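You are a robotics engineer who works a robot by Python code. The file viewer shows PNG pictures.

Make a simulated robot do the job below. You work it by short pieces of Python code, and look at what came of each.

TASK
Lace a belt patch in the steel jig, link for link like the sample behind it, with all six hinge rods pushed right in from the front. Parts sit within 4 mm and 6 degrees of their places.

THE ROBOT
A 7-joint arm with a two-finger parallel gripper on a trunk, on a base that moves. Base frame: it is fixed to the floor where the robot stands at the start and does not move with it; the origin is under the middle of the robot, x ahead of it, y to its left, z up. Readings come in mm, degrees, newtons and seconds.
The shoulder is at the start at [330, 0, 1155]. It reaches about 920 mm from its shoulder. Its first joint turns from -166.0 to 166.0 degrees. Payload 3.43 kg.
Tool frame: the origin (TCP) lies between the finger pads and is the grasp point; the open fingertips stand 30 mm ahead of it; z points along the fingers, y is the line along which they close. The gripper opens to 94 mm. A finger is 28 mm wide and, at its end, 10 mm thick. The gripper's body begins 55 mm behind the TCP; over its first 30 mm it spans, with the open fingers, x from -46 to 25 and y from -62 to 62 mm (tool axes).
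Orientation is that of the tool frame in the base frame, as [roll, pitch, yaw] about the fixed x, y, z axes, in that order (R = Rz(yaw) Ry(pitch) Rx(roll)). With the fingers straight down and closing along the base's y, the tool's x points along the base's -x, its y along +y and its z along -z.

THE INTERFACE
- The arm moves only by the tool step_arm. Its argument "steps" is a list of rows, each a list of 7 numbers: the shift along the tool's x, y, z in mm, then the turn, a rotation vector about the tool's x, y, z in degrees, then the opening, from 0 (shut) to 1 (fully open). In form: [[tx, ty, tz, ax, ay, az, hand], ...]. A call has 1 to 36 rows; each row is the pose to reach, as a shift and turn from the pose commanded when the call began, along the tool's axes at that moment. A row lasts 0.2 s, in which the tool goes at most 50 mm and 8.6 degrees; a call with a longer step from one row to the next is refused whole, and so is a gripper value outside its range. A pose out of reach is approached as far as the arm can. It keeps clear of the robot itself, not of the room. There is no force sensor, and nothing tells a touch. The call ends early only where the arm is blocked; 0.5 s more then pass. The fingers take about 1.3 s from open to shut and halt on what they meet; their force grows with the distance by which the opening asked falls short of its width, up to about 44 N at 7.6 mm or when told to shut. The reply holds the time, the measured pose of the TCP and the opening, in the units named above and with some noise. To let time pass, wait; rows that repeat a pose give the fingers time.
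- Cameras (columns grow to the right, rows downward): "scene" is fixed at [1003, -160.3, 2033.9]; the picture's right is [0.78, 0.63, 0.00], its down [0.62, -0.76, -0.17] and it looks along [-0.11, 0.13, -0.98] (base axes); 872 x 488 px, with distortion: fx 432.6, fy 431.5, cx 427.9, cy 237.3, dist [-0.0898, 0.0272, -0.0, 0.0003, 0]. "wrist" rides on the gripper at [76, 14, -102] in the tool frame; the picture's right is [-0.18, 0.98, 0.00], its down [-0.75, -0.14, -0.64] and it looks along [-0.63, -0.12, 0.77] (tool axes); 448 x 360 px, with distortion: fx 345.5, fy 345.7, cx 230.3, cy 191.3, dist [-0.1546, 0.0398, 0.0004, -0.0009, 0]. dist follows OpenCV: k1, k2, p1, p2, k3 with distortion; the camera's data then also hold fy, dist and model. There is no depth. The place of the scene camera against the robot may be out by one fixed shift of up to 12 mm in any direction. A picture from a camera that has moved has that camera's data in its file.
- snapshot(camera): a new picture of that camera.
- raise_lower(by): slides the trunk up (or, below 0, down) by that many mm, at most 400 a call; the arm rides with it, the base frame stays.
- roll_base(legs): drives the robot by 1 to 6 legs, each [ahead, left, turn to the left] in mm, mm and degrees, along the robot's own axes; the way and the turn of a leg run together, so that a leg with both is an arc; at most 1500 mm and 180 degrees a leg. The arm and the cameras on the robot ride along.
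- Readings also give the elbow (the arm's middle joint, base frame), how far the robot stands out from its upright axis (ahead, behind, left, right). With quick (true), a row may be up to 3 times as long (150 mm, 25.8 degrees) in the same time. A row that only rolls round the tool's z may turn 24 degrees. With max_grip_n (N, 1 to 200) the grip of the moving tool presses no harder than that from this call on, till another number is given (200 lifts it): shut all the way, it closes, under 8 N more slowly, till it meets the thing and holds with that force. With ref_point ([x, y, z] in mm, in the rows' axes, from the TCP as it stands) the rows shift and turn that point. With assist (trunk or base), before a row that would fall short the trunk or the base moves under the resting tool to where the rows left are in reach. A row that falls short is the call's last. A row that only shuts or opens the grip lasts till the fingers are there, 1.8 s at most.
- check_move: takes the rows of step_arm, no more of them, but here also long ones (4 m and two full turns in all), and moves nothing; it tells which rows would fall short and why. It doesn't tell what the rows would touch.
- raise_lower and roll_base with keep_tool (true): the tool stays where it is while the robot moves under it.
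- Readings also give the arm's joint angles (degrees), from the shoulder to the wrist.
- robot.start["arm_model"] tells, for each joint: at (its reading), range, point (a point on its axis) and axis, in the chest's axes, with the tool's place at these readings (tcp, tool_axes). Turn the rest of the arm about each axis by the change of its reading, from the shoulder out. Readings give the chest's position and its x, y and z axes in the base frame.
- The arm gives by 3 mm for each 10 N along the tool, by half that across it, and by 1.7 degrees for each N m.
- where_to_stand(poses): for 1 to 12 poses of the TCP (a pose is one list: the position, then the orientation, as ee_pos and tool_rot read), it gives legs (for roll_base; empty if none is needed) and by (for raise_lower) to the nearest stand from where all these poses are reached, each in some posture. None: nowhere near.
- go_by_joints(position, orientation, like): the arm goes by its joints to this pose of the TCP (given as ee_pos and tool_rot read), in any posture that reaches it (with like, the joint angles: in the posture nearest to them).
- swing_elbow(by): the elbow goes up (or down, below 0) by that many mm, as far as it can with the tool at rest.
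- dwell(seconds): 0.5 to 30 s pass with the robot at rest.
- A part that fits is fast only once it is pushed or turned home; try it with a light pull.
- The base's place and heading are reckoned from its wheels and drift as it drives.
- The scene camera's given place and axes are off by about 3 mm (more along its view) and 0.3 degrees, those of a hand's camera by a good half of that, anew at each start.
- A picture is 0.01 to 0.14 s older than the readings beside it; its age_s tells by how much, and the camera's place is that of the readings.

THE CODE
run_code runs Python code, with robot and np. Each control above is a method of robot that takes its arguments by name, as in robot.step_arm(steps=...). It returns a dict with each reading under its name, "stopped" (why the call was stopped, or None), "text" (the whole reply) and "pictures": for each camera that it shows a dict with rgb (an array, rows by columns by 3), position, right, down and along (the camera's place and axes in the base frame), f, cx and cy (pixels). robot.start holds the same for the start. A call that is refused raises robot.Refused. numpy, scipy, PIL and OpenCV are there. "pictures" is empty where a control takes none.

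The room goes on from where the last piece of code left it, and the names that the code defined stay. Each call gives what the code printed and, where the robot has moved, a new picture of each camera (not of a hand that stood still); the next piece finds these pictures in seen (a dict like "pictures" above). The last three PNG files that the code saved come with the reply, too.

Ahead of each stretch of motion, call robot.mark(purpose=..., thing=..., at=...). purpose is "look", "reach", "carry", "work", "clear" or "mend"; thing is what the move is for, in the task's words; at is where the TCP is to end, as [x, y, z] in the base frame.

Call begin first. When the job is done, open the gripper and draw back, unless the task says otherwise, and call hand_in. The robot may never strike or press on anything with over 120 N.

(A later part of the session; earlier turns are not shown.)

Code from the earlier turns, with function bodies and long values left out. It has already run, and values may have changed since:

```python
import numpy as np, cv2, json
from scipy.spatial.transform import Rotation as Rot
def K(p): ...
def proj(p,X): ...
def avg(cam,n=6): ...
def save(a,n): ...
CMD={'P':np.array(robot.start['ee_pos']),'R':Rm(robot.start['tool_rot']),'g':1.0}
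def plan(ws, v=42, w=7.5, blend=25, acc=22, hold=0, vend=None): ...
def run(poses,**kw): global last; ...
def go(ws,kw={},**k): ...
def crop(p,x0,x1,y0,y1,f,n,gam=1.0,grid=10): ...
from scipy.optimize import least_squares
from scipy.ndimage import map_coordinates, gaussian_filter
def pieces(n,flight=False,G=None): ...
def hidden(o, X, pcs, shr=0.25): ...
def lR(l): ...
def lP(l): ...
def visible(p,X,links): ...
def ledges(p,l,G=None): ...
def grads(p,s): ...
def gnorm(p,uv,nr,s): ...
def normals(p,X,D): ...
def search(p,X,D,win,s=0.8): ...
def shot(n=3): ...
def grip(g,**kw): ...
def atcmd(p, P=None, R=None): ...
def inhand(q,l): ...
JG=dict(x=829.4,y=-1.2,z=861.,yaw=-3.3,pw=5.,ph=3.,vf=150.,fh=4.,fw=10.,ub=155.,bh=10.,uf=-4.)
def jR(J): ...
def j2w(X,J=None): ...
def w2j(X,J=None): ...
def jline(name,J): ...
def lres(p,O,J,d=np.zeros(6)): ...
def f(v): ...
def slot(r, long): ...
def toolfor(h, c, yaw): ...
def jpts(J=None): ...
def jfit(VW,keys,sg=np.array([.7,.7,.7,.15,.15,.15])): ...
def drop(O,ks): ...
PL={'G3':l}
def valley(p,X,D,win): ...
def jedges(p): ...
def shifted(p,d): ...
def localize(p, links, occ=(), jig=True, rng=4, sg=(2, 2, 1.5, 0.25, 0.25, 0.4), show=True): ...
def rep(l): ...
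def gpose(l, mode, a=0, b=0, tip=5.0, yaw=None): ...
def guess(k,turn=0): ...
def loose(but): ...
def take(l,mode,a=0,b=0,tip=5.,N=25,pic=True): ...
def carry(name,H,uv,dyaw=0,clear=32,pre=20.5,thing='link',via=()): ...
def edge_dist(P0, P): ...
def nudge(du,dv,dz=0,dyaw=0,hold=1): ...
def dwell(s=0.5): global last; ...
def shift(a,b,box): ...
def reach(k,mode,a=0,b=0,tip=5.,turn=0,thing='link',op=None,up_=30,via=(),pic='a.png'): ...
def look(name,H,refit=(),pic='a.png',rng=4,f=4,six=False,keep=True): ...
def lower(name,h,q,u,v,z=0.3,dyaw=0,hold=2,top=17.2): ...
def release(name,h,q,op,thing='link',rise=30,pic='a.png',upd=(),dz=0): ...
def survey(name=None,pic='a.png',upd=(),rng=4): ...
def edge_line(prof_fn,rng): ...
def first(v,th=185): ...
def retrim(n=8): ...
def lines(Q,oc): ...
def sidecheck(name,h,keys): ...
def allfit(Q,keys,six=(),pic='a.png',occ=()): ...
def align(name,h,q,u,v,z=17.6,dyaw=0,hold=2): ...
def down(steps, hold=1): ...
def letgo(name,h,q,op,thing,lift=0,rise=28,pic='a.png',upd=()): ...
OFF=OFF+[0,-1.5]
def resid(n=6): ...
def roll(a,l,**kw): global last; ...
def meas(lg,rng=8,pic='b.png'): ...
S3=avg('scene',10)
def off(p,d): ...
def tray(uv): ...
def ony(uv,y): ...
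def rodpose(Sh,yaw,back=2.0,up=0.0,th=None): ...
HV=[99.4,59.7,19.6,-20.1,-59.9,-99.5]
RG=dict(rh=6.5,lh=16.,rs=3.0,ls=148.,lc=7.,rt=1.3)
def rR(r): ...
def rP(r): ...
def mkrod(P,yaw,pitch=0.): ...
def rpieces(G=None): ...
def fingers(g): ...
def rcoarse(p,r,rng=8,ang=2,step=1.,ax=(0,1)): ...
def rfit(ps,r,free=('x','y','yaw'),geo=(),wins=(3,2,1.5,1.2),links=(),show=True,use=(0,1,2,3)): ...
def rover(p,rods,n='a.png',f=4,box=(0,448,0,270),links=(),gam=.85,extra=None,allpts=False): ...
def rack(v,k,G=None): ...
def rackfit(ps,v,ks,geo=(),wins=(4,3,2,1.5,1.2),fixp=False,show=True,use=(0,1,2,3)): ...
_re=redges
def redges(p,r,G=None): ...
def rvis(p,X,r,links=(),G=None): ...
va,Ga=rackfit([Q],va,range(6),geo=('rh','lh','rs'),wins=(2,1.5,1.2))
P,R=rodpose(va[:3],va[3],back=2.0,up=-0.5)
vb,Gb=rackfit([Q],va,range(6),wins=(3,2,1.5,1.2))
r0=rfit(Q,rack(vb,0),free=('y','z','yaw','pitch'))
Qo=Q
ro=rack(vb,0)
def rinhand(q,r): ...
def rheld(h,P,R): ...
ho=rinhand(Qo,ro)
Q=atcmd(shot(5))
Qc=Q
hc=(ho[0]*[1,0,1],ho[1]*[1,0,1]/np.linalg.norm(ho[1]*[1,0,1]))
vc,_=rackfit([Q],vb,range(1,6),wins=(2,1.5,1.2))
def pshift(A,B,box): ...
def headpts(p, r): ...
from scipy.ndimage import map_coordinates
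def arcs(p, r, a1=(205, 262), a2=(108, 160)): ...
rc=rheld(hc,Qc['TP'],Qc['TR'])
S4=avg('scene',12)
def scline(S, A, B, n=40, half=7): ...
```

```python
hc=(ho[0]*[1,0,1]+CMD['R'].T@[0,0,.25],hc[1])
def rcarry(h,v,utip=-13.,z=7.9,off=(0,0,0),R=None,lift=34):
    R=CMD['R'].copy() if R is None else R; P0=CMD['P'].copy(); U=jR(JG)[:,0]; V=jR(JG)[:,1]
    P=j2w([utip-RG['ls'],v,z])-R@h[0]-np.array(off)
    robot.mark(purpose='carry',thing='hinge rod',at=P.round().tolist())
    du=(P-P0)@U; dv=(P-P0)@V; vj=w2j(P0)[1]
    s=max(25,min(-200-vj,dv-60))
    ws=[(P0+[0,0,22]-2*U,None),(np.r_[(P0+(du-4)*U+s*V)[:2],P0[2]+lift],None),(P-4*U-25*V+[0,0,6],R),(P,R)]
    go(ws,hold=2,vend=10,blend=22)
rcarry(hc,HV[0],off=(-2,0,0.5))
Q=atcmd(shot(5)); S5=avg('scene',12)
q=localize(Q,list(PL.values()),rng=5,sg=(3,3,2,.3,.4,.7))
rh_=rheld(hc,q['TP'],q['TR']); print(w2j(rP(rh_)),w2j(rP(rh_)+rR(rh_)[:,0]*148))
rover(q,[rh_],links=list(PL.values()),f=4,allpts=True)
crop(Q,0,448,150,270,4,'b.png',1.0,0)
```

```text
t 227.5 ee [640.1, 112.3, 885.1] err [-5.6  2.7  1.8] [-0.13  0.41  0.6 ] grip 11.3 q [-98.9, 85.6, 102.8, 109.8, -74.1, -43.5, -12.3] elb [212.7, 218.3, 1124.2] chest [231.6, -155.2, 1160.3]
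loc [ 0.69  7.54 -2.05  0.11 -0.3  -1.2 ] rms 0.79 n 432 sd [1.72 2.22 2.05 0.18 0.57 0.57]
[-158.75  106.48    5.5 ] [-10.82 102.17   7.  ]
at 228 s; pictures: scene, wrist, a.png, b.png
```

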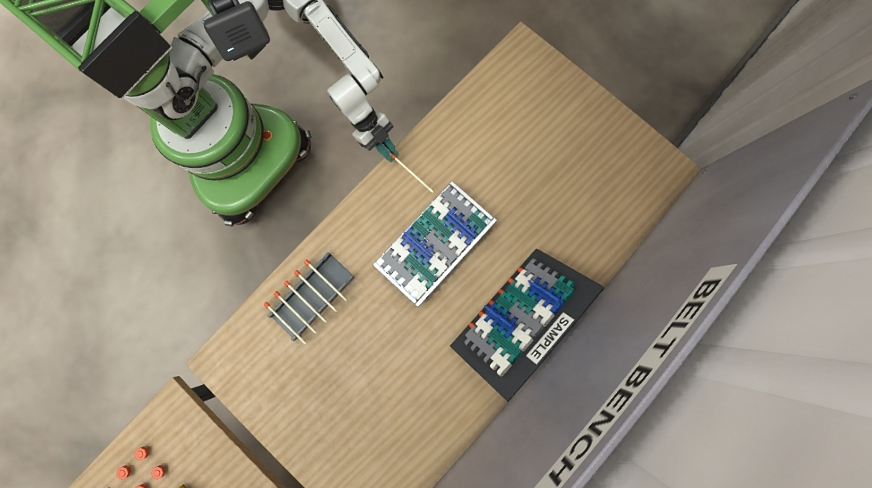

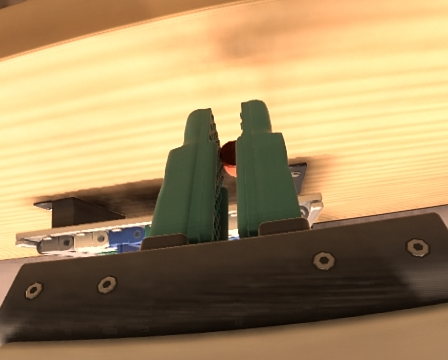

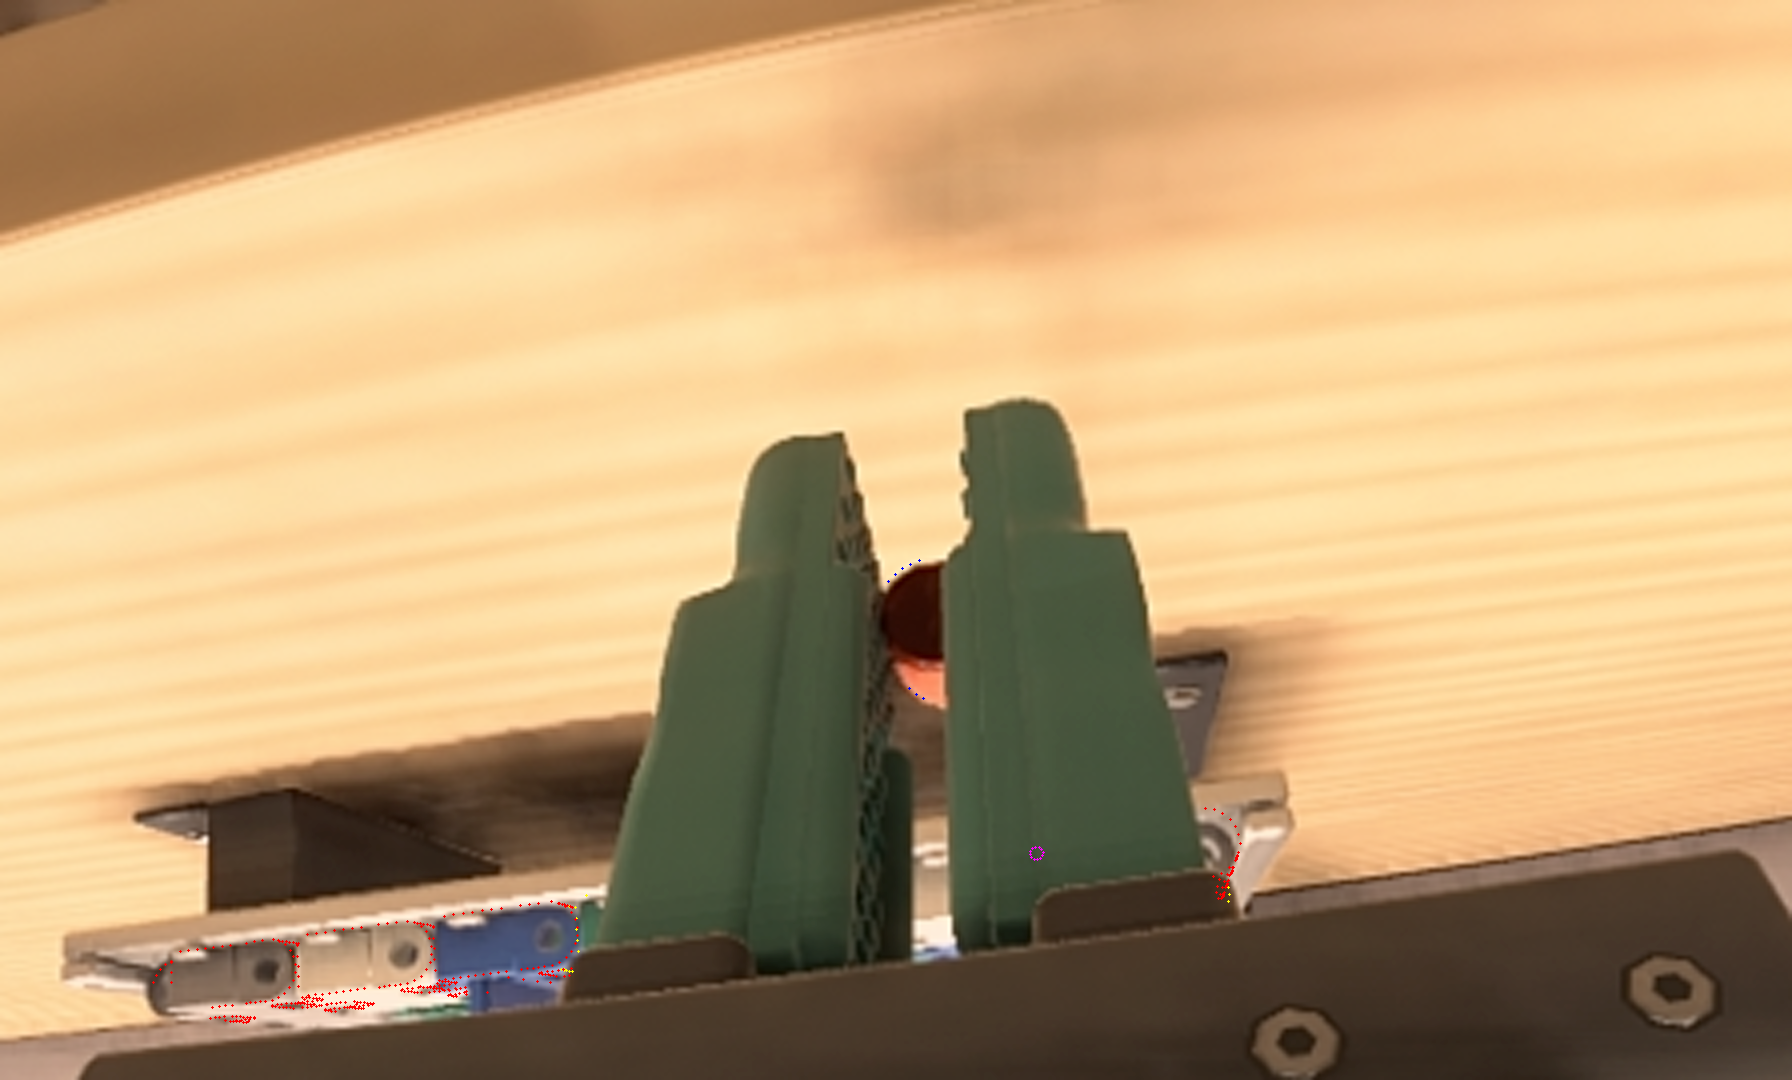

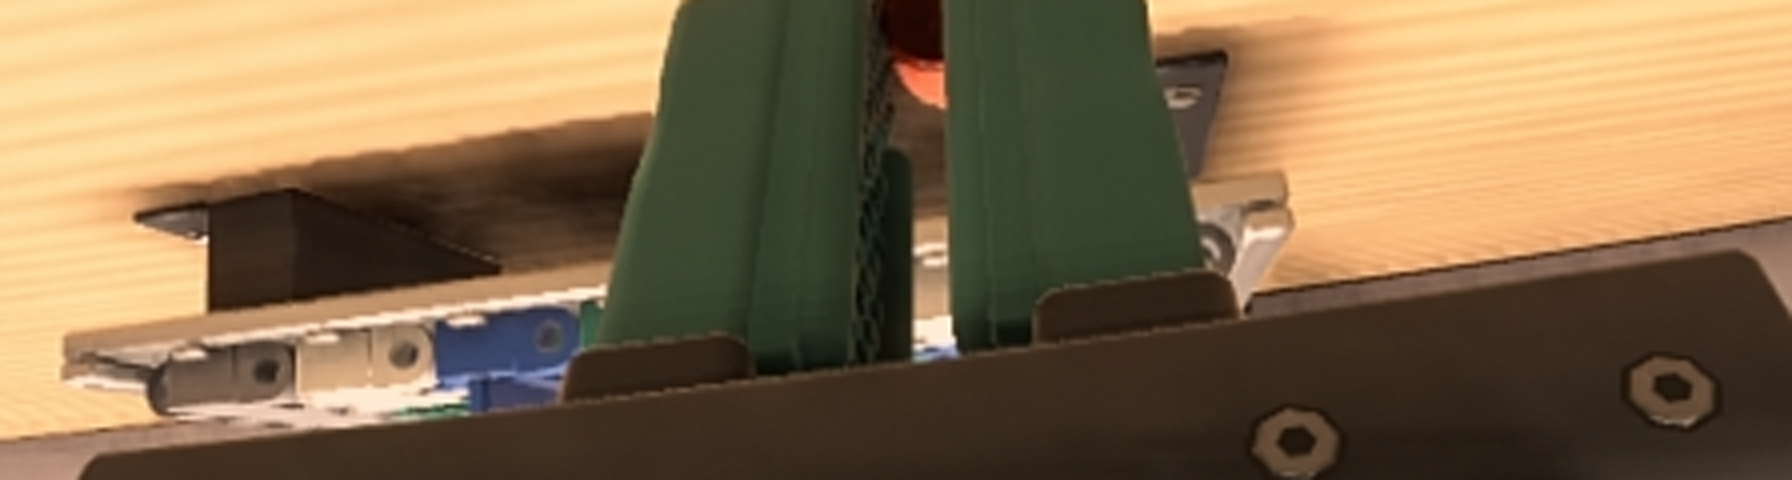

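```python
Q1=Q
crop(Q,10,160,190,265,11,'a.png',1.3,10)
crop(Q,215,335,155,245,11,'b.png',1.3,10)
def jortho(S,z,u0,u1,v0,v1,s=5,grid=10):
    us=u1-(np.arange(int((u1-u0)*s))+.5)/s; vs=v1-(np.arange(int((v1-v0)*s))+.5)/s; V,U=np.meshgrid(vs,us)
    uv=proj(S,j2w(np.c_[U.ravel(),V.ravel(),np.full(U.size,z)])).reshape(U.shape+(2,)).astype(np.float32)
    o=cv2.remap(S['rgb'],uv[...,0],uv[...,1],cv2.INTER_CUBIC).copy()
    for u in np.arange(np.ceil(u0/grid)*grid,u1,grid):
        if u%20==0: cv2.putText(o,str(int(u)),(2,int((u1-u)*s)+4),0,0.4,(255,0,0),1)
        for v in np.arange(np.ceil(v0/grid)*grid,v1,grid): cv2.circle(o,(int((v1-v)*s),int((u1-u)*s)),1,(255,0,0),-1)
    for v in np.arange(np.ceil(v0/20)*20,v1,20): cv2.putText(o,str(int(v)),(int((v1-v)*s)-12,12),0,0.4,(255,0,0),1)
    return o
def soff(S,o=None):
    Z=dict(S); o=OFF if o is None else o; Z['position']=np.array(S['position'])+[o[0],o[1],o[2] if len(o)>2 else 0]; return Z
save(jortho(soff(S5),7.9,-200,80,20,180,s=4),'c.png')
print(JG)
```

```text
{'x': 828.8080686450269, 'y': -2.377555083843713, 'z': 861.46185350481, 'yaw': -3.75, 'pw': 4.411103854837624, 'ph': 3.2958943053511813, 'vf': 150.01101145344413, 'fh': 7.5, 'fw': 9.837439524363417, 'ub': 154.10312658596024, 'bh': 9.400192968070229, 'uf': -2.9799820007591573}
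at 228 s; pictures: a.png, b.png, c.png
```

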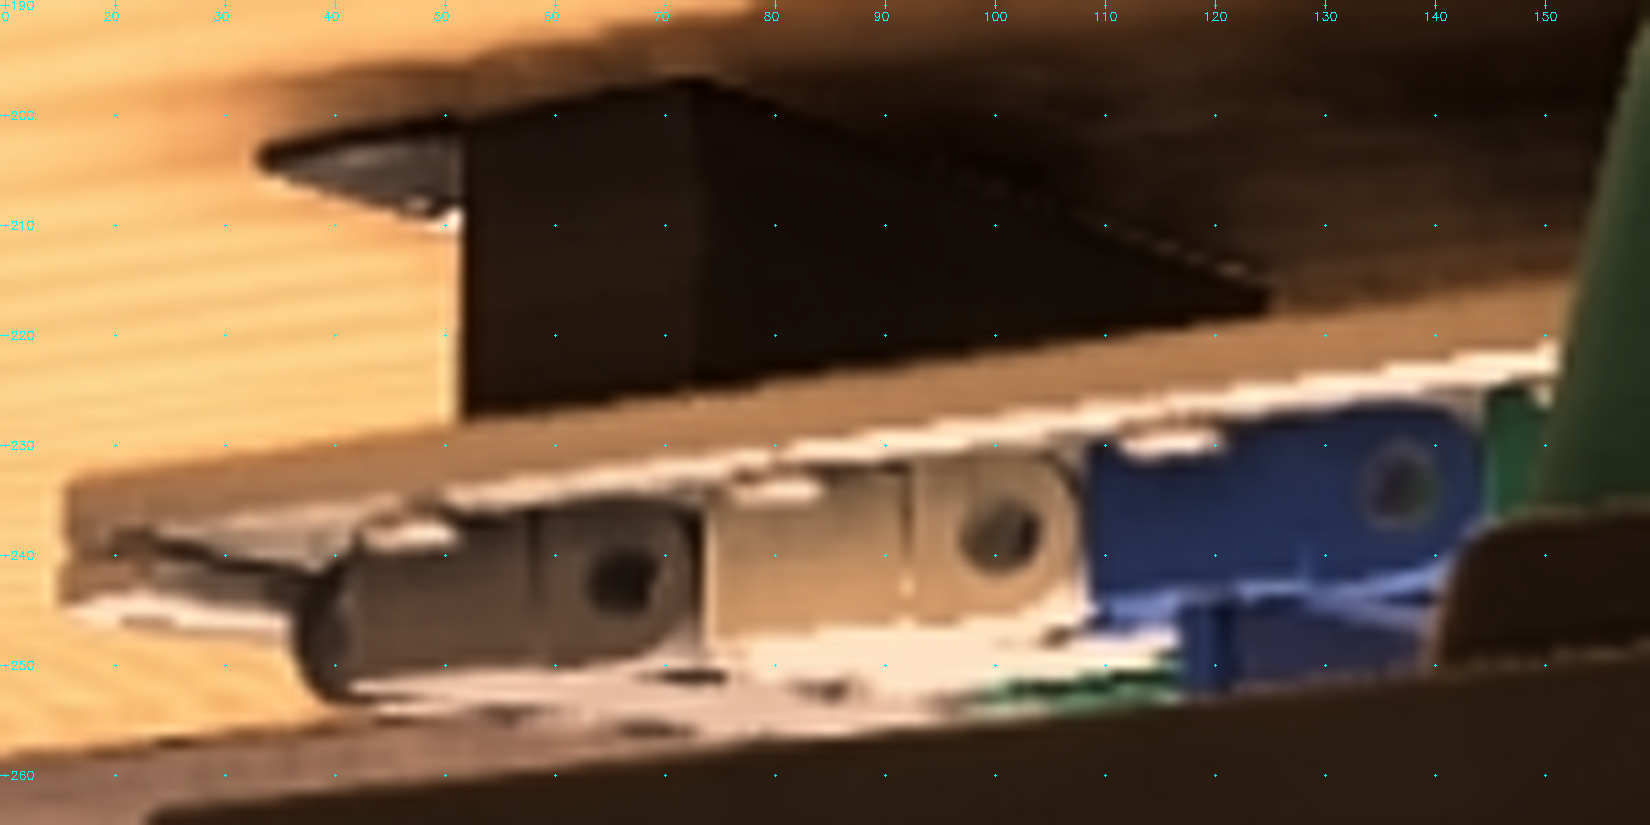

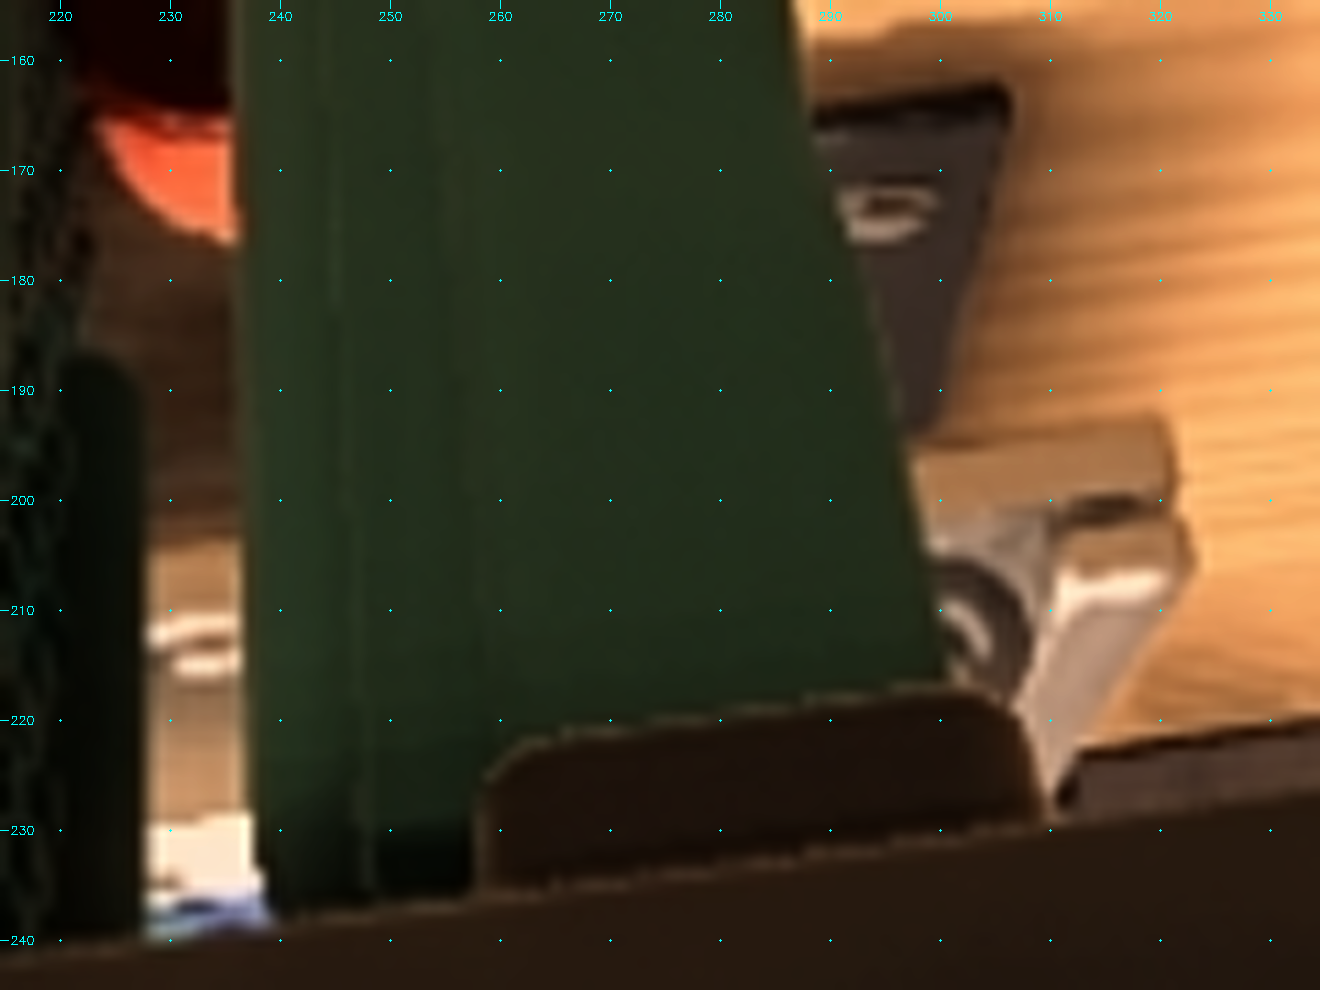

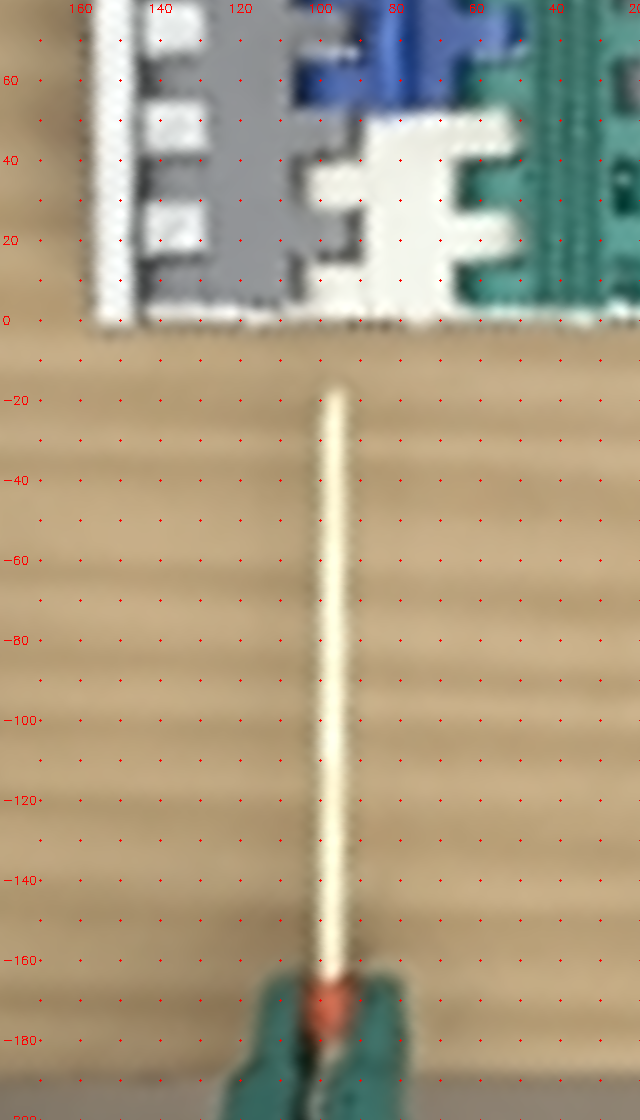

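```python
FRONT=['G3','w2','N1','n1','B1','w4','G1']; FG=dict(rh=3.75,t=6.0,uf=-3.5,v0=-0.6,hw=160.)
def fedges(G=None,rodsin=()):
    G=G or FG; X=[];D=[];T=[]
    def add(x,d,t): X.append(x);D.append(d);T.append(t)
    for i,k in enumerate(FRONT):
        l=PL[k]; R=lR(l); c=lP(l); 
        if abs((l['yaw']-JG['yaw']+180)%360-180)>90: R=R@np.diag([-1,-1,1.])
        L=(l['n']*25-1.25)/2
        def a_(x,d,t): add(w2j(c+R@np.array(x,float)),jR(JG).T@R@np.array(d,float),t)
        if i not in rodsin:
            for a in np.arange(20)*np.pi/10: a_((-L,20+G['rh']*np.cos(a),7.9+G['rh']*np.sin(a)),(0,-np.sin(a),np.cos(a)),0)
        for a in np.radians(np.linspace(-55,55,7)): a_((-L,20+7.9*np.cos(a),7.9+7.9*np.sin(a)),(0,-np.sin(a),np.cos(a)),1)
        for y in np.linspace(-9,18,8):
            if not(k[0]=='B' and abs(y)<5): a_((-L,y,15.8),(0,1,0),2)
        for y in (8,11,14,17): a_((-L,y,0),(0,1,0),3)
        if k=='G1':
            for a in np.radians(np.linspace(130,215,6)): a_((-L+12.5,-20+7.9*np.cos(a),7.9+7.9*np.sin(a)),(0,-np.sin(a),np.cos(a)),1)
    for v in np.linspace(-155,155,63): add((G['uf'],v,-G['t']),(0,1,0),4)
    for v in np.linspace(-145,145,59): add((G['uf'],v,0),(0,1,0),5)
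    for s in (1,-1):
        for z in np.linspace(-G['t']+1.2,-1.2,5): add((G['uf'],G['v0']+s*G['hw'],z),(0,0,1),6)
    return j2w(np.array(X,float)),np.array(D,float)@jR(JG).T,np.array(T)
def fvis(q,X,h=None):
    uv=proj(q,X); ok=visible(q,X,[]); g=q['g']
    yb=260-(uv[:,0]-22)*51/415; x0=222-(g/2+31)*2.35; x1=228+(g/2+31)*2.35     # finger carriers
    ok&=~((uv[:,1]>yb-15)&(uv[:,0]>x0)&(uv[:,0]<x1)&((uv[:,0]<228-g*.6-20)|(uv[:,0]>228+g*.6+18)))
    if h is not None:
        r=rheld(h,q['TP'],q['TR']); R=rR(r); ok&=~hidden(R.T@(q['position']-rP(r)),(X-rP(r))@R,rpieces(),shr=-.5)
    return ok
def floc(p,h,mu,sg,geo=(),rng=5,rodsin=(),show=True,use=range(7)):
    mu=np.array(mu,float); sg=np.array(sg,float); d=mu.copy(); G=dict(FG); grads(p,.8); grads(p,1.3)
    if rng:
        q=shifted(p,d); X,D,T=fedges(G,rodsin); ok=fvis(q,X,h)&np.isin(T,use); X,D=X[ok],D[ok]; uv,nr=normals(q,X,D); g=np.arange(-rng,rng+.01,.6)
        Gd=np.array(np.meshgrid(np.arange(-rng,rng+.1,2.),g,np.arange(-2.4,2.5,.6))).reshape(3,-1).T
        U=proj(q,(X[None]-Gd[:,None]).reshape(-1,3)).reshape(len(Gd),-1,2); wt=np.where(T[ok]<2,2,1.)
        d[:3]+=Gd[(np.sqrt(np.minimum(gnorm(p,U,nr[None],.8),15))*wt).mean(1).argmax()]
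    for win in (2,1.5,1.2,1.2):
        q=shifted(p,d); X,D,T=fedges(G,rodsin); ok=fvis(q,X,h)&np.isin(T,use); t,nr,w=search(q,X[ok],D[ok],win)
        def res(v):
            g=dict(G); g.update(zip(geo,v[6:])); Xg=fedges(g,rodsin)[0] if geo else X
            return np.r_[((proj(shifted(p,v[:6]),Xg[ok])-t)*nr).sum(1)*w,(v[:6]-mu)/sg*.8]
        s=least_squares(res,np.r_[d,[G[k] for k in geo]],loss='soft_l1',f_scale=.5,max_nfev=20); d=s.x[:6]; G.update(zip(geo,s.x[6:]))
    n=(w**2).sum(); rms=np.sqrt(np.minimum(s.fun[:-6]**2,2).sum()/n); sd=np.sqrt(np.diag(np.linalg.pinv(s.jac.T@s.jac)))*.8
    if show: print('floc',d.round(2),{k:round(float(G[k]),2) for k in geo},'rms %.2f n %d'%(rms,n),'sd',sd.round(2))
    return shifted(p,d),d,G
def rrep(q,h):
    r=rheld(h,q['TP'],q['TR']); a=w2j(rP(r)); b=w2j(rP(r)+rR(r)[:,0]*RG['ls']); print('  shoulder',a.round(2),'tip',b.round(2)); return a,b
def fover(q,h,n='a.png',f=5,box=(0,350,150,270),G=None,rodsin=()):
    X,D,T=fedges(G,rodsin); rover(q,[rheld(h,q['TP'],q['TR'])] if h is not None else [],n,f,box,gam=1.1,extra=X[fvis(q,X,h)],allpts=True)
MU=[-3,2.6,.8,-.1,.32,.35]; SGp=[3,3,2,.3,.12,.4]
q,d,G=floc(Q1,hc,MU,SGp); rrep(q,hc)
q,d,G=floc(Q1,hc,MU,SGp,geo=('rh','t','v0','hw')); rrep(q,hc)
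fover(q,hc,G=G)
# scene camera against the jig
def sloc(S,d0=None,show=True):
    S=soff(S); S['TP']=np.zeros(3); S['TR']=np.eye(3); S['g']=0; L=list(PL.values()); XS=[];DS=[]
    for l in L:
        X,D=ledges(S,l); ok=np.ones(len(X),bool)
        for m in L:
            R=lR(m); ok&=~hidden(R.T@(S['position']-lP(m)),(X-lP(m))@R,pieces(m['n'],m['fl']))
        XS.append(X[ok]);DS.append(D[ok])
    return S,np.vstack(XS),np.vstack(DS)
S,XS,DS=sloc(S5); print(len(XS))
```

```text
floc [-2.92  3.43 -1.12 -0.46  0.36  0.07] {} rms 0.76 n 173 sd [1.09 0.99 0.62 0.1  0.15 0.28]
  shoulder [-162.23  102.68    6.1 ] tip [-14.23 101.66   6.01]
floc [-5.66  3.15 -0.91 -0.1   0.32  0.46] {'rh': 3.41, 't': 7.85, 'v0': 0.44, 'hw': 160.54} rms 0.61 n 176 sd [1.48 1.16 0.61 0.11 0.12 0.32 0.18 0.21 0.49 0.56]
  shoulder [-164.93  102.53    6.32] tip [-16.93 102.52   6.27]
4026
at 228 s; pictures: a.png
```

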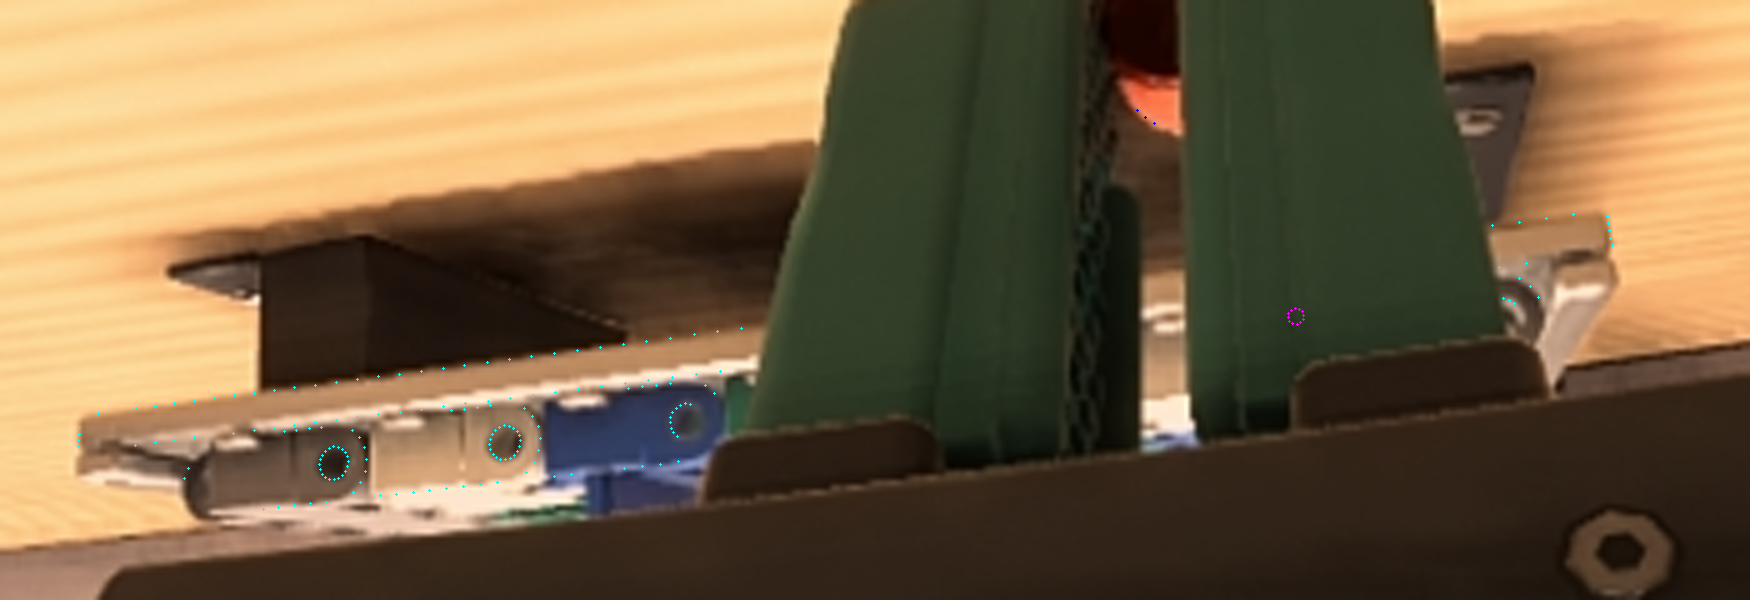

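```python
FG.update(t=8.0,rh=3.6)
q,d,G=floc(Q1,hc,MU,SGp); rrep(q,hc)
COL={'G':None,'B':None,'N':None,'w':None}
def topmask(U,V):
    # class image of link tops (jig coords), by ray test at z=15.8 -> colour index
    idx=np.zeros(U.shape,int)
    for k,l in PL.items():
        c=w2j(lP(l)); a=np.radians((l['yaw']-JG['yaw']+90)%180-90); x=(U-c[0])*np.cos(a)+(V-c[1])*np.sin(a); y=-(U-c[0])*np.sin(a)+(V-c[1])*np.cos(a)
        L=(l['n']*25-1.25)/2; ins=np.abs(x)<L; ph=(x+L)%25
        m=ins&((np.abs(y)<11.1)|((y>0)&(y<26)&(ph<11.25))|((y<0)&(y>-26)&(ph>12.5)&(ph<23.75)))
        idx[m]='GBNw'.index(k[0].replace('n','N'))+1
    return idx
def sreg(S,v0,v1,z=14.5,o0=(0,0),show=True):
    # shift (du,dv) at which the link pattern appears in the scene picture
    us=np.arange(-8,160,.5); vs=np.arange(v0-8,v1+8,.5); U,V=np.meshgrid(us,vs,indexing='ij'); idx=topmask(U,V)
    B=np.stack([gaussian_filter((idx==i).astype(float),4.0) for i in range(5)],-1)[::4,::4]; U=U[::4,::4];V=V[::4,::4]
    m=(U>8)&(U<146)&(V>v0)&(V<v1); B=B[m]; P=np.c_[U[m],V[m],np.full(m.sum(),z)]; im=S['rgb'].astype(float)
    def res(o):
        uv=proj(S,j2w(P+[o[0],o[1],0])); Y=np.stack([map_coordinates(im[...,c],[uv[:,1],uv[:,0]],order=3) for c in range(3)],1)
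        return (Y-B@np.linalg.lstsq(B,Y,rcond=None)[0]).ravel()
    s=least_squares(res,o0,diff_step=None,x_scale=1,jac='3-point',loss='soft_l1',f_scale=15); 
    if show: print('sreg',v0,v1,s.x.round(2),'rms %.1f'%np.std(s.fun))
    return s.x
Z5=soff(S5)
oo=[sreg(Z5,a,b,o0=(1,-2)) for a,b in ((88,128),(50,128),(10,70),(-30,30),(-90,-30),(-128,-70),(-128,128))]
def srod(S,v,z,u0,u1,o):
    A=j2w([u0+o[0],v+o[1],z]);B=j2w([u1+o[0],v+o[1],z]); e=scline(S,A,B); us=np.linspace(u0,u1,40); c=np.polyfit(us,e+v,1); return c,np.std(e+v-np.polyval(c,us))
c,s_=srod(Z5,99.4,6.3,-150,-28,oo[1]); print('scene rod v at -164, -16, 2:',np.polyval(c,[-164,-16,2]).round(2),s_)
```

```text
floc [-3.32  3.38 -1.55 -0.2   0.32  0.11] {} rms 0.64 n 176 sd [1.11 1.01 0.53 0.09 0.12 0.28]
  shoulder [-162.62  102.69    5.69] tip [-14.62 101.77   5.65]
sreg 88 128 [ 1.18 -3.09] rms 14.6
sreg 50 128 [ 1.1  -3.36] rms 17.3
sreg 10 70 [ 1.2  -3.43] rms 18.9
sreg -30 30 [ 1.95 -2.9 ] rms 19.9
sreg -90 -30 [ 2.7  -3.49] rms 17.7
sreg -128 -70 [ 3.07 -3.73] rms 17.9
sreg -128 128 [ 1.98 -3.41] rms 19.9
scene rod v at -164, -16, 2: [100.69 100.12 100.05] 0.12333669216182162
at 228 s; pictures: none, as the robot has not moved
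```

```python
def sreg2(S,v0=-128,v1=128,z=14.5,o0=(2,-3.4,.5,0,0,0),nf=4):
    us=np.arange(-8,160,.5); vs=np.arange(v0-8,v1+8,.5); U,V=np.meshgrid(us,vs,indexing='ij'); idx=topmask(U,V)
    B=np.stack([gaussian_filter((idx==i).astype(float),4.0) for i in range(5)],-1)[::4,::4]; U=U[::4,::4];V=V[::4,::4]
    m=(U>8)&(U<146)&(V>v0)&(V<v1)&~((V>68)&(V<93)&(U>40))&~((V>-47)&(V<-29)&(U<110)); B=B[m]; P=np.c_[U[m],V[m],np.full(m.sum(),z)]; im=S['rgb'].astype(float)
    def res(o):
        o=np.r_[o,o0[nf:]]; uv=proj(S,j2w(smap(P,o))); Y=np.stack([map_coordinates(im[...,c],[uv[:,1],uv[:,0]],order=3) for c in range(3)],1)
        return (Y-B@np.linalg.lstsq(B,Y,rcond=None)[0]).ravel()
    s=least_squares(res,o0[:nf],jac='3-point',loss='soft_l1',f_scale=15); print('sreg',s.x.round(2),'rms %.1f'%np.std(s.fun)); return np.r_[s.x,o0[nf:]]
def smap(P,o):
    P=np.array(P,float).reshape(-1,3); du=P[:,0]-77; dv=P[:,1]; a=np.radians(o[2]); b=np.radians(o[2]+o[4])
    return P+np.c_[o[0]-a*dv+(o[3]+o[5])/100*du,o[1]+b*du+o[3]/100*dv,0*du]
SO=sreg2(Z5); So6=sreg2(Z5,nf=6)
def srod(S,v,z,u0,u1,o=None):
    o=SO if o is None else o
    A,B=j2w(smap([[u0,v,z],[u1,v,z]],o)); e=scline(S,A,B); us=np.linspace(u0,u1,40); c=np.polyfit(us,e+v,1); return c,np.std(e+v-np.polyval(c,us))
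for o_ in (SO,So6):
    c,s_=srod(Z5,101,5.9,-150,-28,o_); print('scene rod v at -164, -16, 2:',np.polyval(c,[-164,-16,2]).round(2),s_)
for v in (154.3,-155.6):
    A,B=j2w(smap([[10,v,7.5],[145,v,7.5]],SO)); e=scline(Z5,A,B,half=9); print('fence',v,np.polyfit(np.linspace(10,145,40),e,1)*[57.3,1])
print('rack yaw in scene',np.degrees(np.arctan2(-39.9,-2.3))+90)
```

```text
sreg [ 1.9  -3.37  0.63  0.19] rms 18.8
sreg [ 1.9  -3.36  0.68  0.29 -0.12 -0.31] rms 18.8
scene rod v at -164, -16, 2: [103.26 101.04 100.77] 0.12512061004378078
scene rod v at -164, -16, 2: [102.82 100.81 100.56] 0.12476101950043901
fence 154.3 [-0.39  0.93]
fence -155.6 [-0.18  1.65]
rack yaw in scene -3.299113319173969
at 228 s; pictures: none, as the robot has not moved
```

```python
robot.mark(purpose='carry',thing='hinge rod',at=rodpose(j2w([3,HV[0],7.9]),JG['yaw'])[0].round().tolist())
def rmove(h,du,dv,dz,dyaw=0,dpitch=0,n=5,hold=2,lead=1.0):
    # shift the rod's shoulder (jig axes) and turn about it; side corrections run ahead of the advance
    P0,R0=CMD['P'].copy(),CMD['R'].copy(); S0=P0+R0@h[0]; ps=[]
    for i in range(1,n+1):
        t=i/n; s=.35*t+.65*(1-np.cos(np.pi*t))/2; c=min(1,s*lead)
        R=Rot.from_rotvec(np.radians(c*(dyaw*np.array([0,0,1.])+dpitch*jR(JG)[:,1]))).as_matrix()@R0
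        ps.append((S0+jR(JG)@[du*s,dv*c,dz*c]-R@h[0],R,CMD['g']))
    return run(ps+[ps[-1]]*hold)
def rlook(h,mu,pic='a.png',rng=3,rodsin=(),scene=True,v=None,box=(0,350,150,270),f=5,sg=None):
    global SL,QL
    QL=atcmd(shot(5)); q,d,G=floc(QL,h,mu,sg or SGp,rng=rng,rodsin=rodsin); a,b=rrep(q,h)
    if pic: fover(q,h,pic,f,box,rodsin=rodsin)
    if scene:
        SL=soff(avg('scene',10)); u1=min(b[0]-10,-10)
        if u1-(a[0]+14)>25:
            c,s_=srod(SL,a[1],(a[2]+b[2])/2,a[0]+14,u1); print('  scene v at shoulder, tip:',np.polyval(c,[a[0],b[0]]).round(2),'sd %.2f'%s_)
    return q,d
SO=np.array([1.9,-3.37,.52,.19,0,0])
rmove(hc,13,-2.9,1.8,dyaw=0.5,lead=1.3)
MU=[-3.8,3.3,-1.2,-.15,.32,.2]
q,d=rlook(hc,MU)
print(pshift(Qc,QL,(222,235,160,180)),pshift(Q1,QL,(222,235,140,180)))
```

```text
t 229.0 ee [652.3, 108.3, 885.8] err [-6.2  2.7  0.7] [-0.12  0.61  0.2 ] grip 11.3 q [-96.6, 86.2, 102.4, 108.6, -74.3, -43.6, -13.6] elb [223.8, 212.9, 1123.6] chest [230.9, -154.6, 1157.5]
floc [-4.98  2.47 -1.81 -0.23  0.31  0.07] {} rms 0.68 n 200 sd [0.9  0.79 0.48 0.09 0.12 0.23]
  shoulder [-151.21   98.75    7.23] tip [-3.21 99.02  7.23]
  scene v at shoulder, tip: [100.02  98.29] sd 0.10
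[-0.88 -0.66  0.92] [0.03 0.04 0.99]
at 229 s; pictures: scene, wrist, a.png
```

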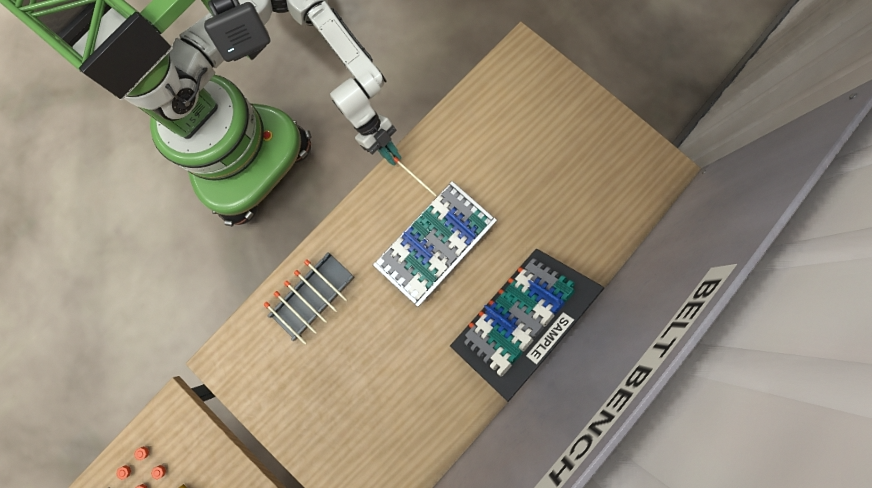

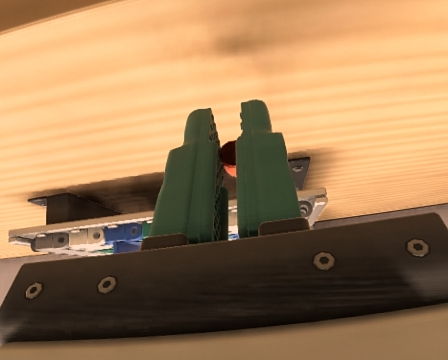

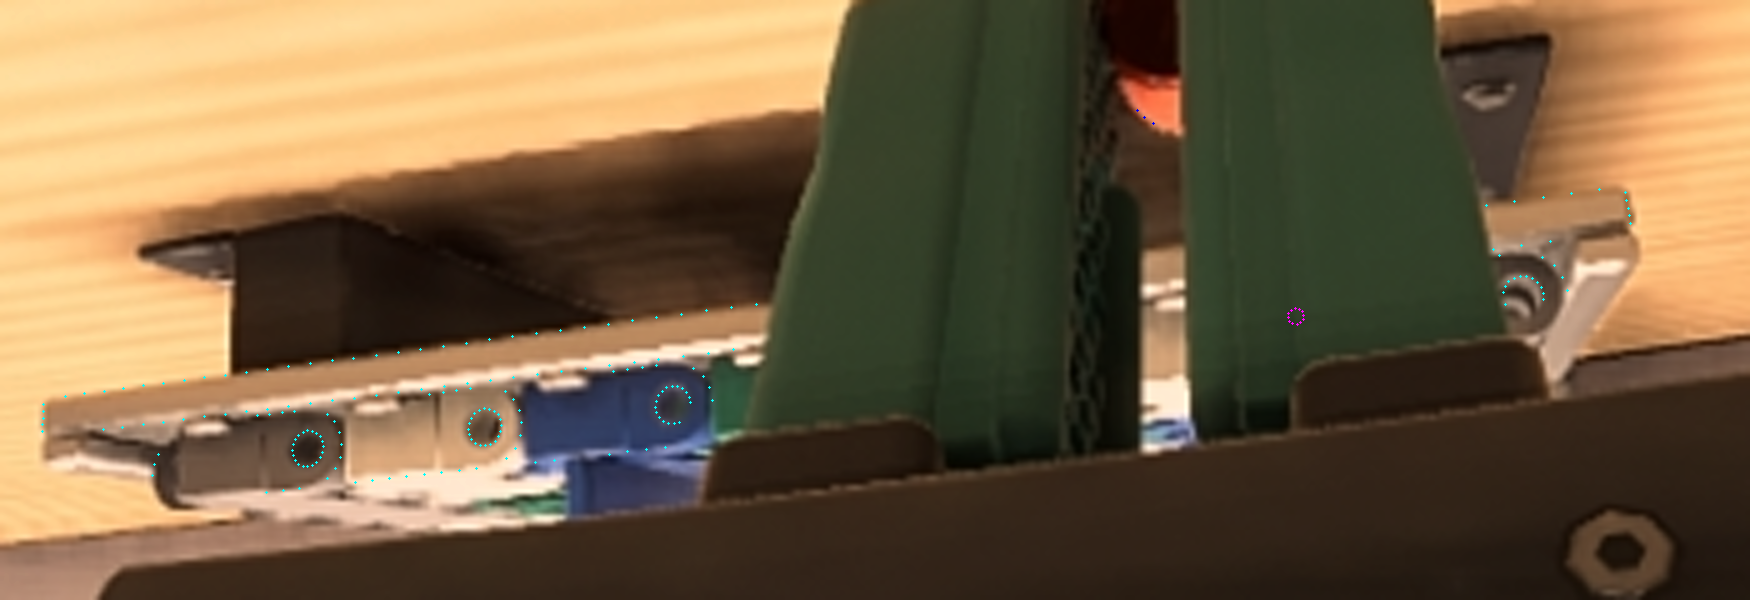

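```python
robot.mark(purpose='work',thing='hinge rod',at=rodpose(j2w([3,HV[0],7.9]),JG['yaw'])[0].round().tolist())
Q2=QL; S6=SL
rmove(hc,14,0.0,0.6,dyaw=0.38,n=6,lead=3.0)
MU=[-4.8,2.6,-1.4,-.15,.45,.1]
q,d=rlook(hc,MU)
print(pshift(Q2,QL,(222,235,140,180)))
save(np.hstack([jortho(S6,12,-40,160,40,170,s=4),jortho(SL,12,-40,160,40,170,s=4)]),'b.png')
```

```text
t 230.7 ee [667.4, 107.2, 887.4] err [-5.1  2.7  1.7] [-0.13  0.51  0.32] grip 11.3 q [-94.5, 85.9, 101.8, 106.9, -73.8, -44.3, -14.8] elb [239.1, 217.1, 1127.3] chest [230.9, -154.6, 1157.5]
floc [-4.96  2.57 -1.33 -0.18  0.43  0.07] {} rms 0.67 n 207 sd [0.78 0.71 0.44 0.08 0.12 0.22]
  shoulder [-137.23   98.86    8.24] tip [ 10.76 100.11   7.9 ]
  scene v at shoulder, tip: [99.64 99.17] sd 0.10
[0.01 0.11 1.  ]
at 231 s; pictures: scene, wrist, a.png, b.png
```

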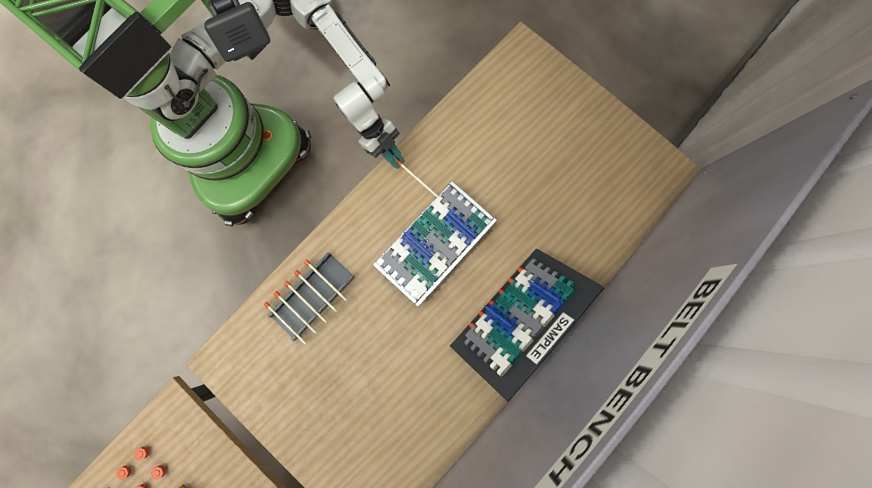

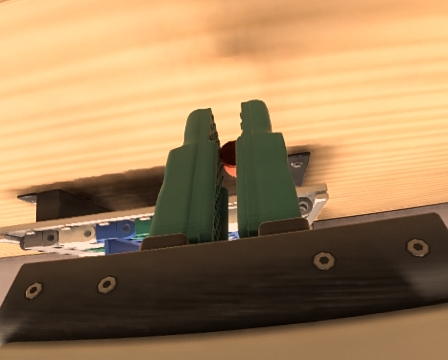

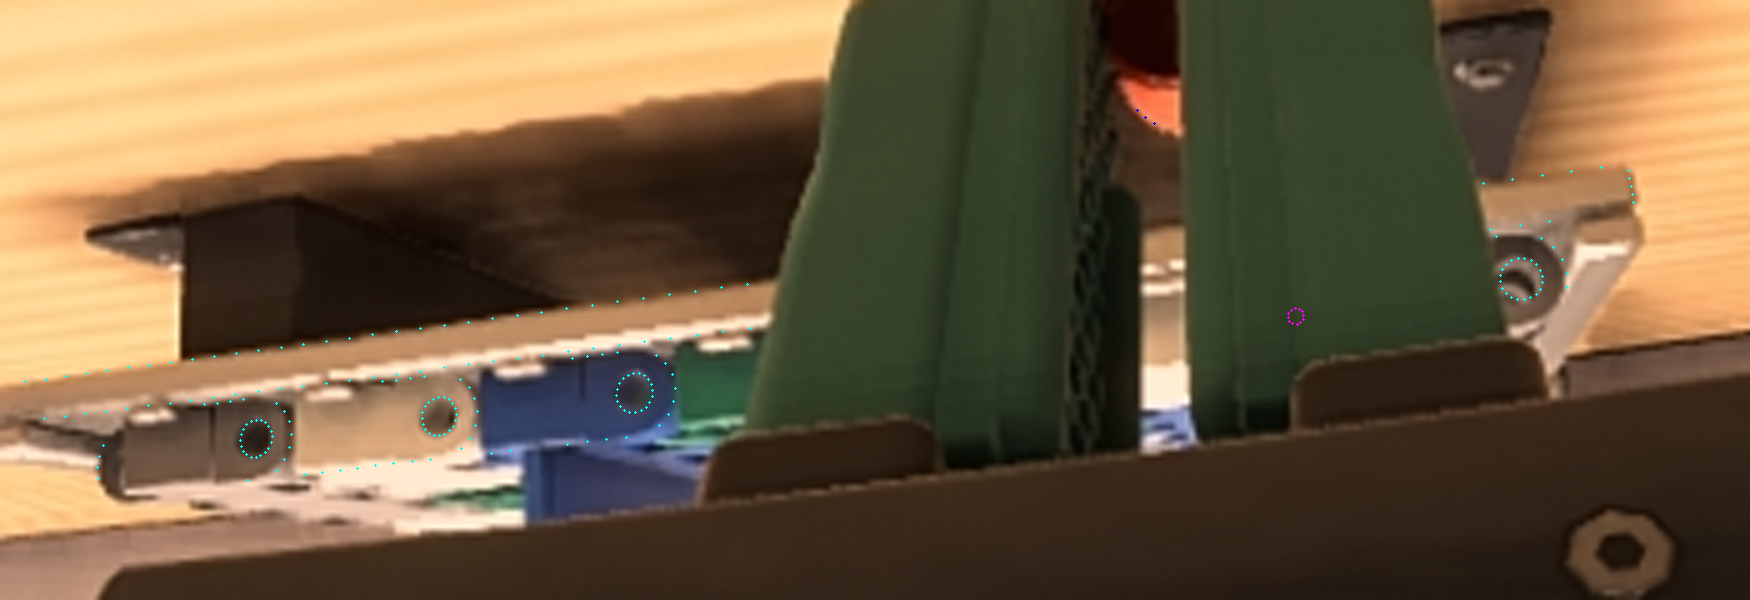

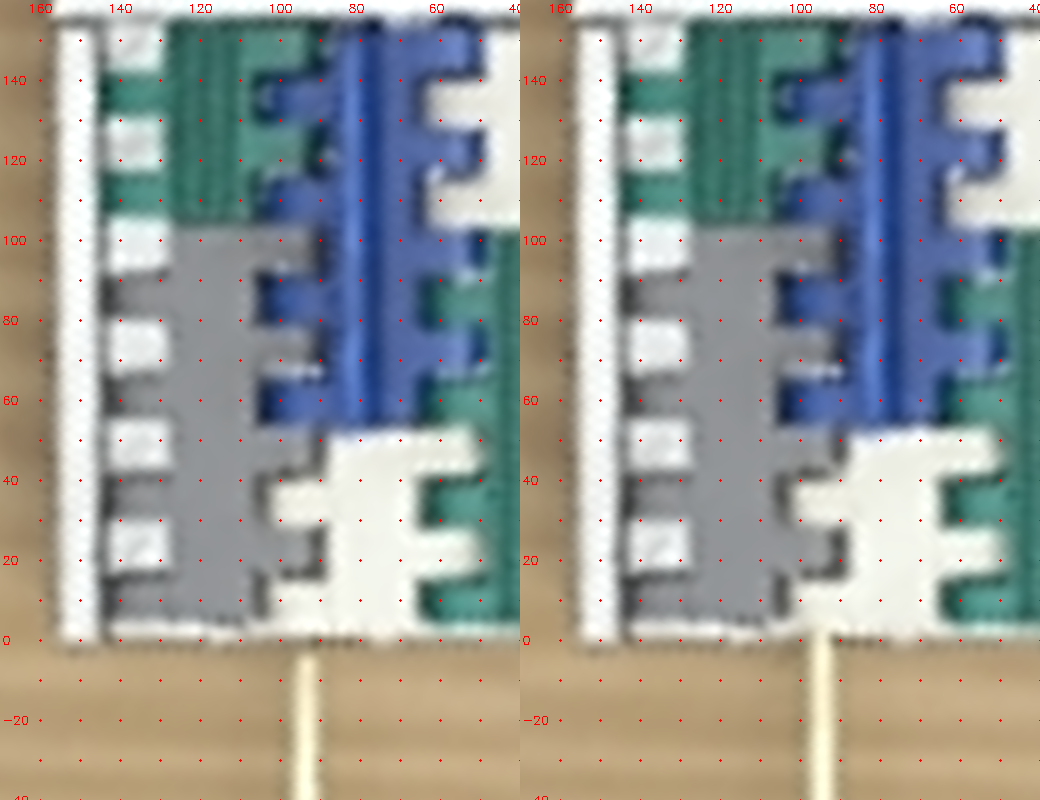

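```python
def rfeed(du,dv=0,dz=0,v=9.,hold=2,acc=3.,vend=3.,**kw):
    return run(plan([(CMD['P']+jR(JG)@[du,dv,dz],None)],v=v,acc=acc,vend=vend,hold=hold),**kw)
Q3=QL; S7=SL
rfeed(62,0.1,-0.1,max_grip_n=24)
MU=[-4.9,2.6,-1.3,-.15,.43,.1]
q,d=rlook(hc,MU,box=(0,448,120,270),f=4)
print(pshift(Q3,QL,(222,235,140,180)))
save(np.hstack([jortho(S7,12,-40,160,40,170,s=4),jortho(SL,12,-40,160,40,170,s=4)]),'b.png')
```

```text
t 233.2 ee [728.8, 104.2, 886.4] err [-5.5  3.7  0.8] [0.02 0.3  0.24] grip 11.5 q [-85.9, 81.9, 97.5, 97.4, -73.2, -47.6, -12.8] elb [297.9, 204.2, 1102.7] chest [231.0, -154.6, 1158.0]
floc [-4.92  3.48 -1.67 -0.04  0.41  0.  ] {} rms 0.70 n 218 sd [0.64 0.45 0.32 0.08 0.12 0.21]
  shoulder [-75.24  99.86   7.81] tip [ 72.76 100.94   7.51]
  scene v at shoulder, tip: [99.83 99.83] sd 0.09
[0.   0.01 0.8 ]
at 233 s; pictures: scene, wrist, a.png, b.png
```

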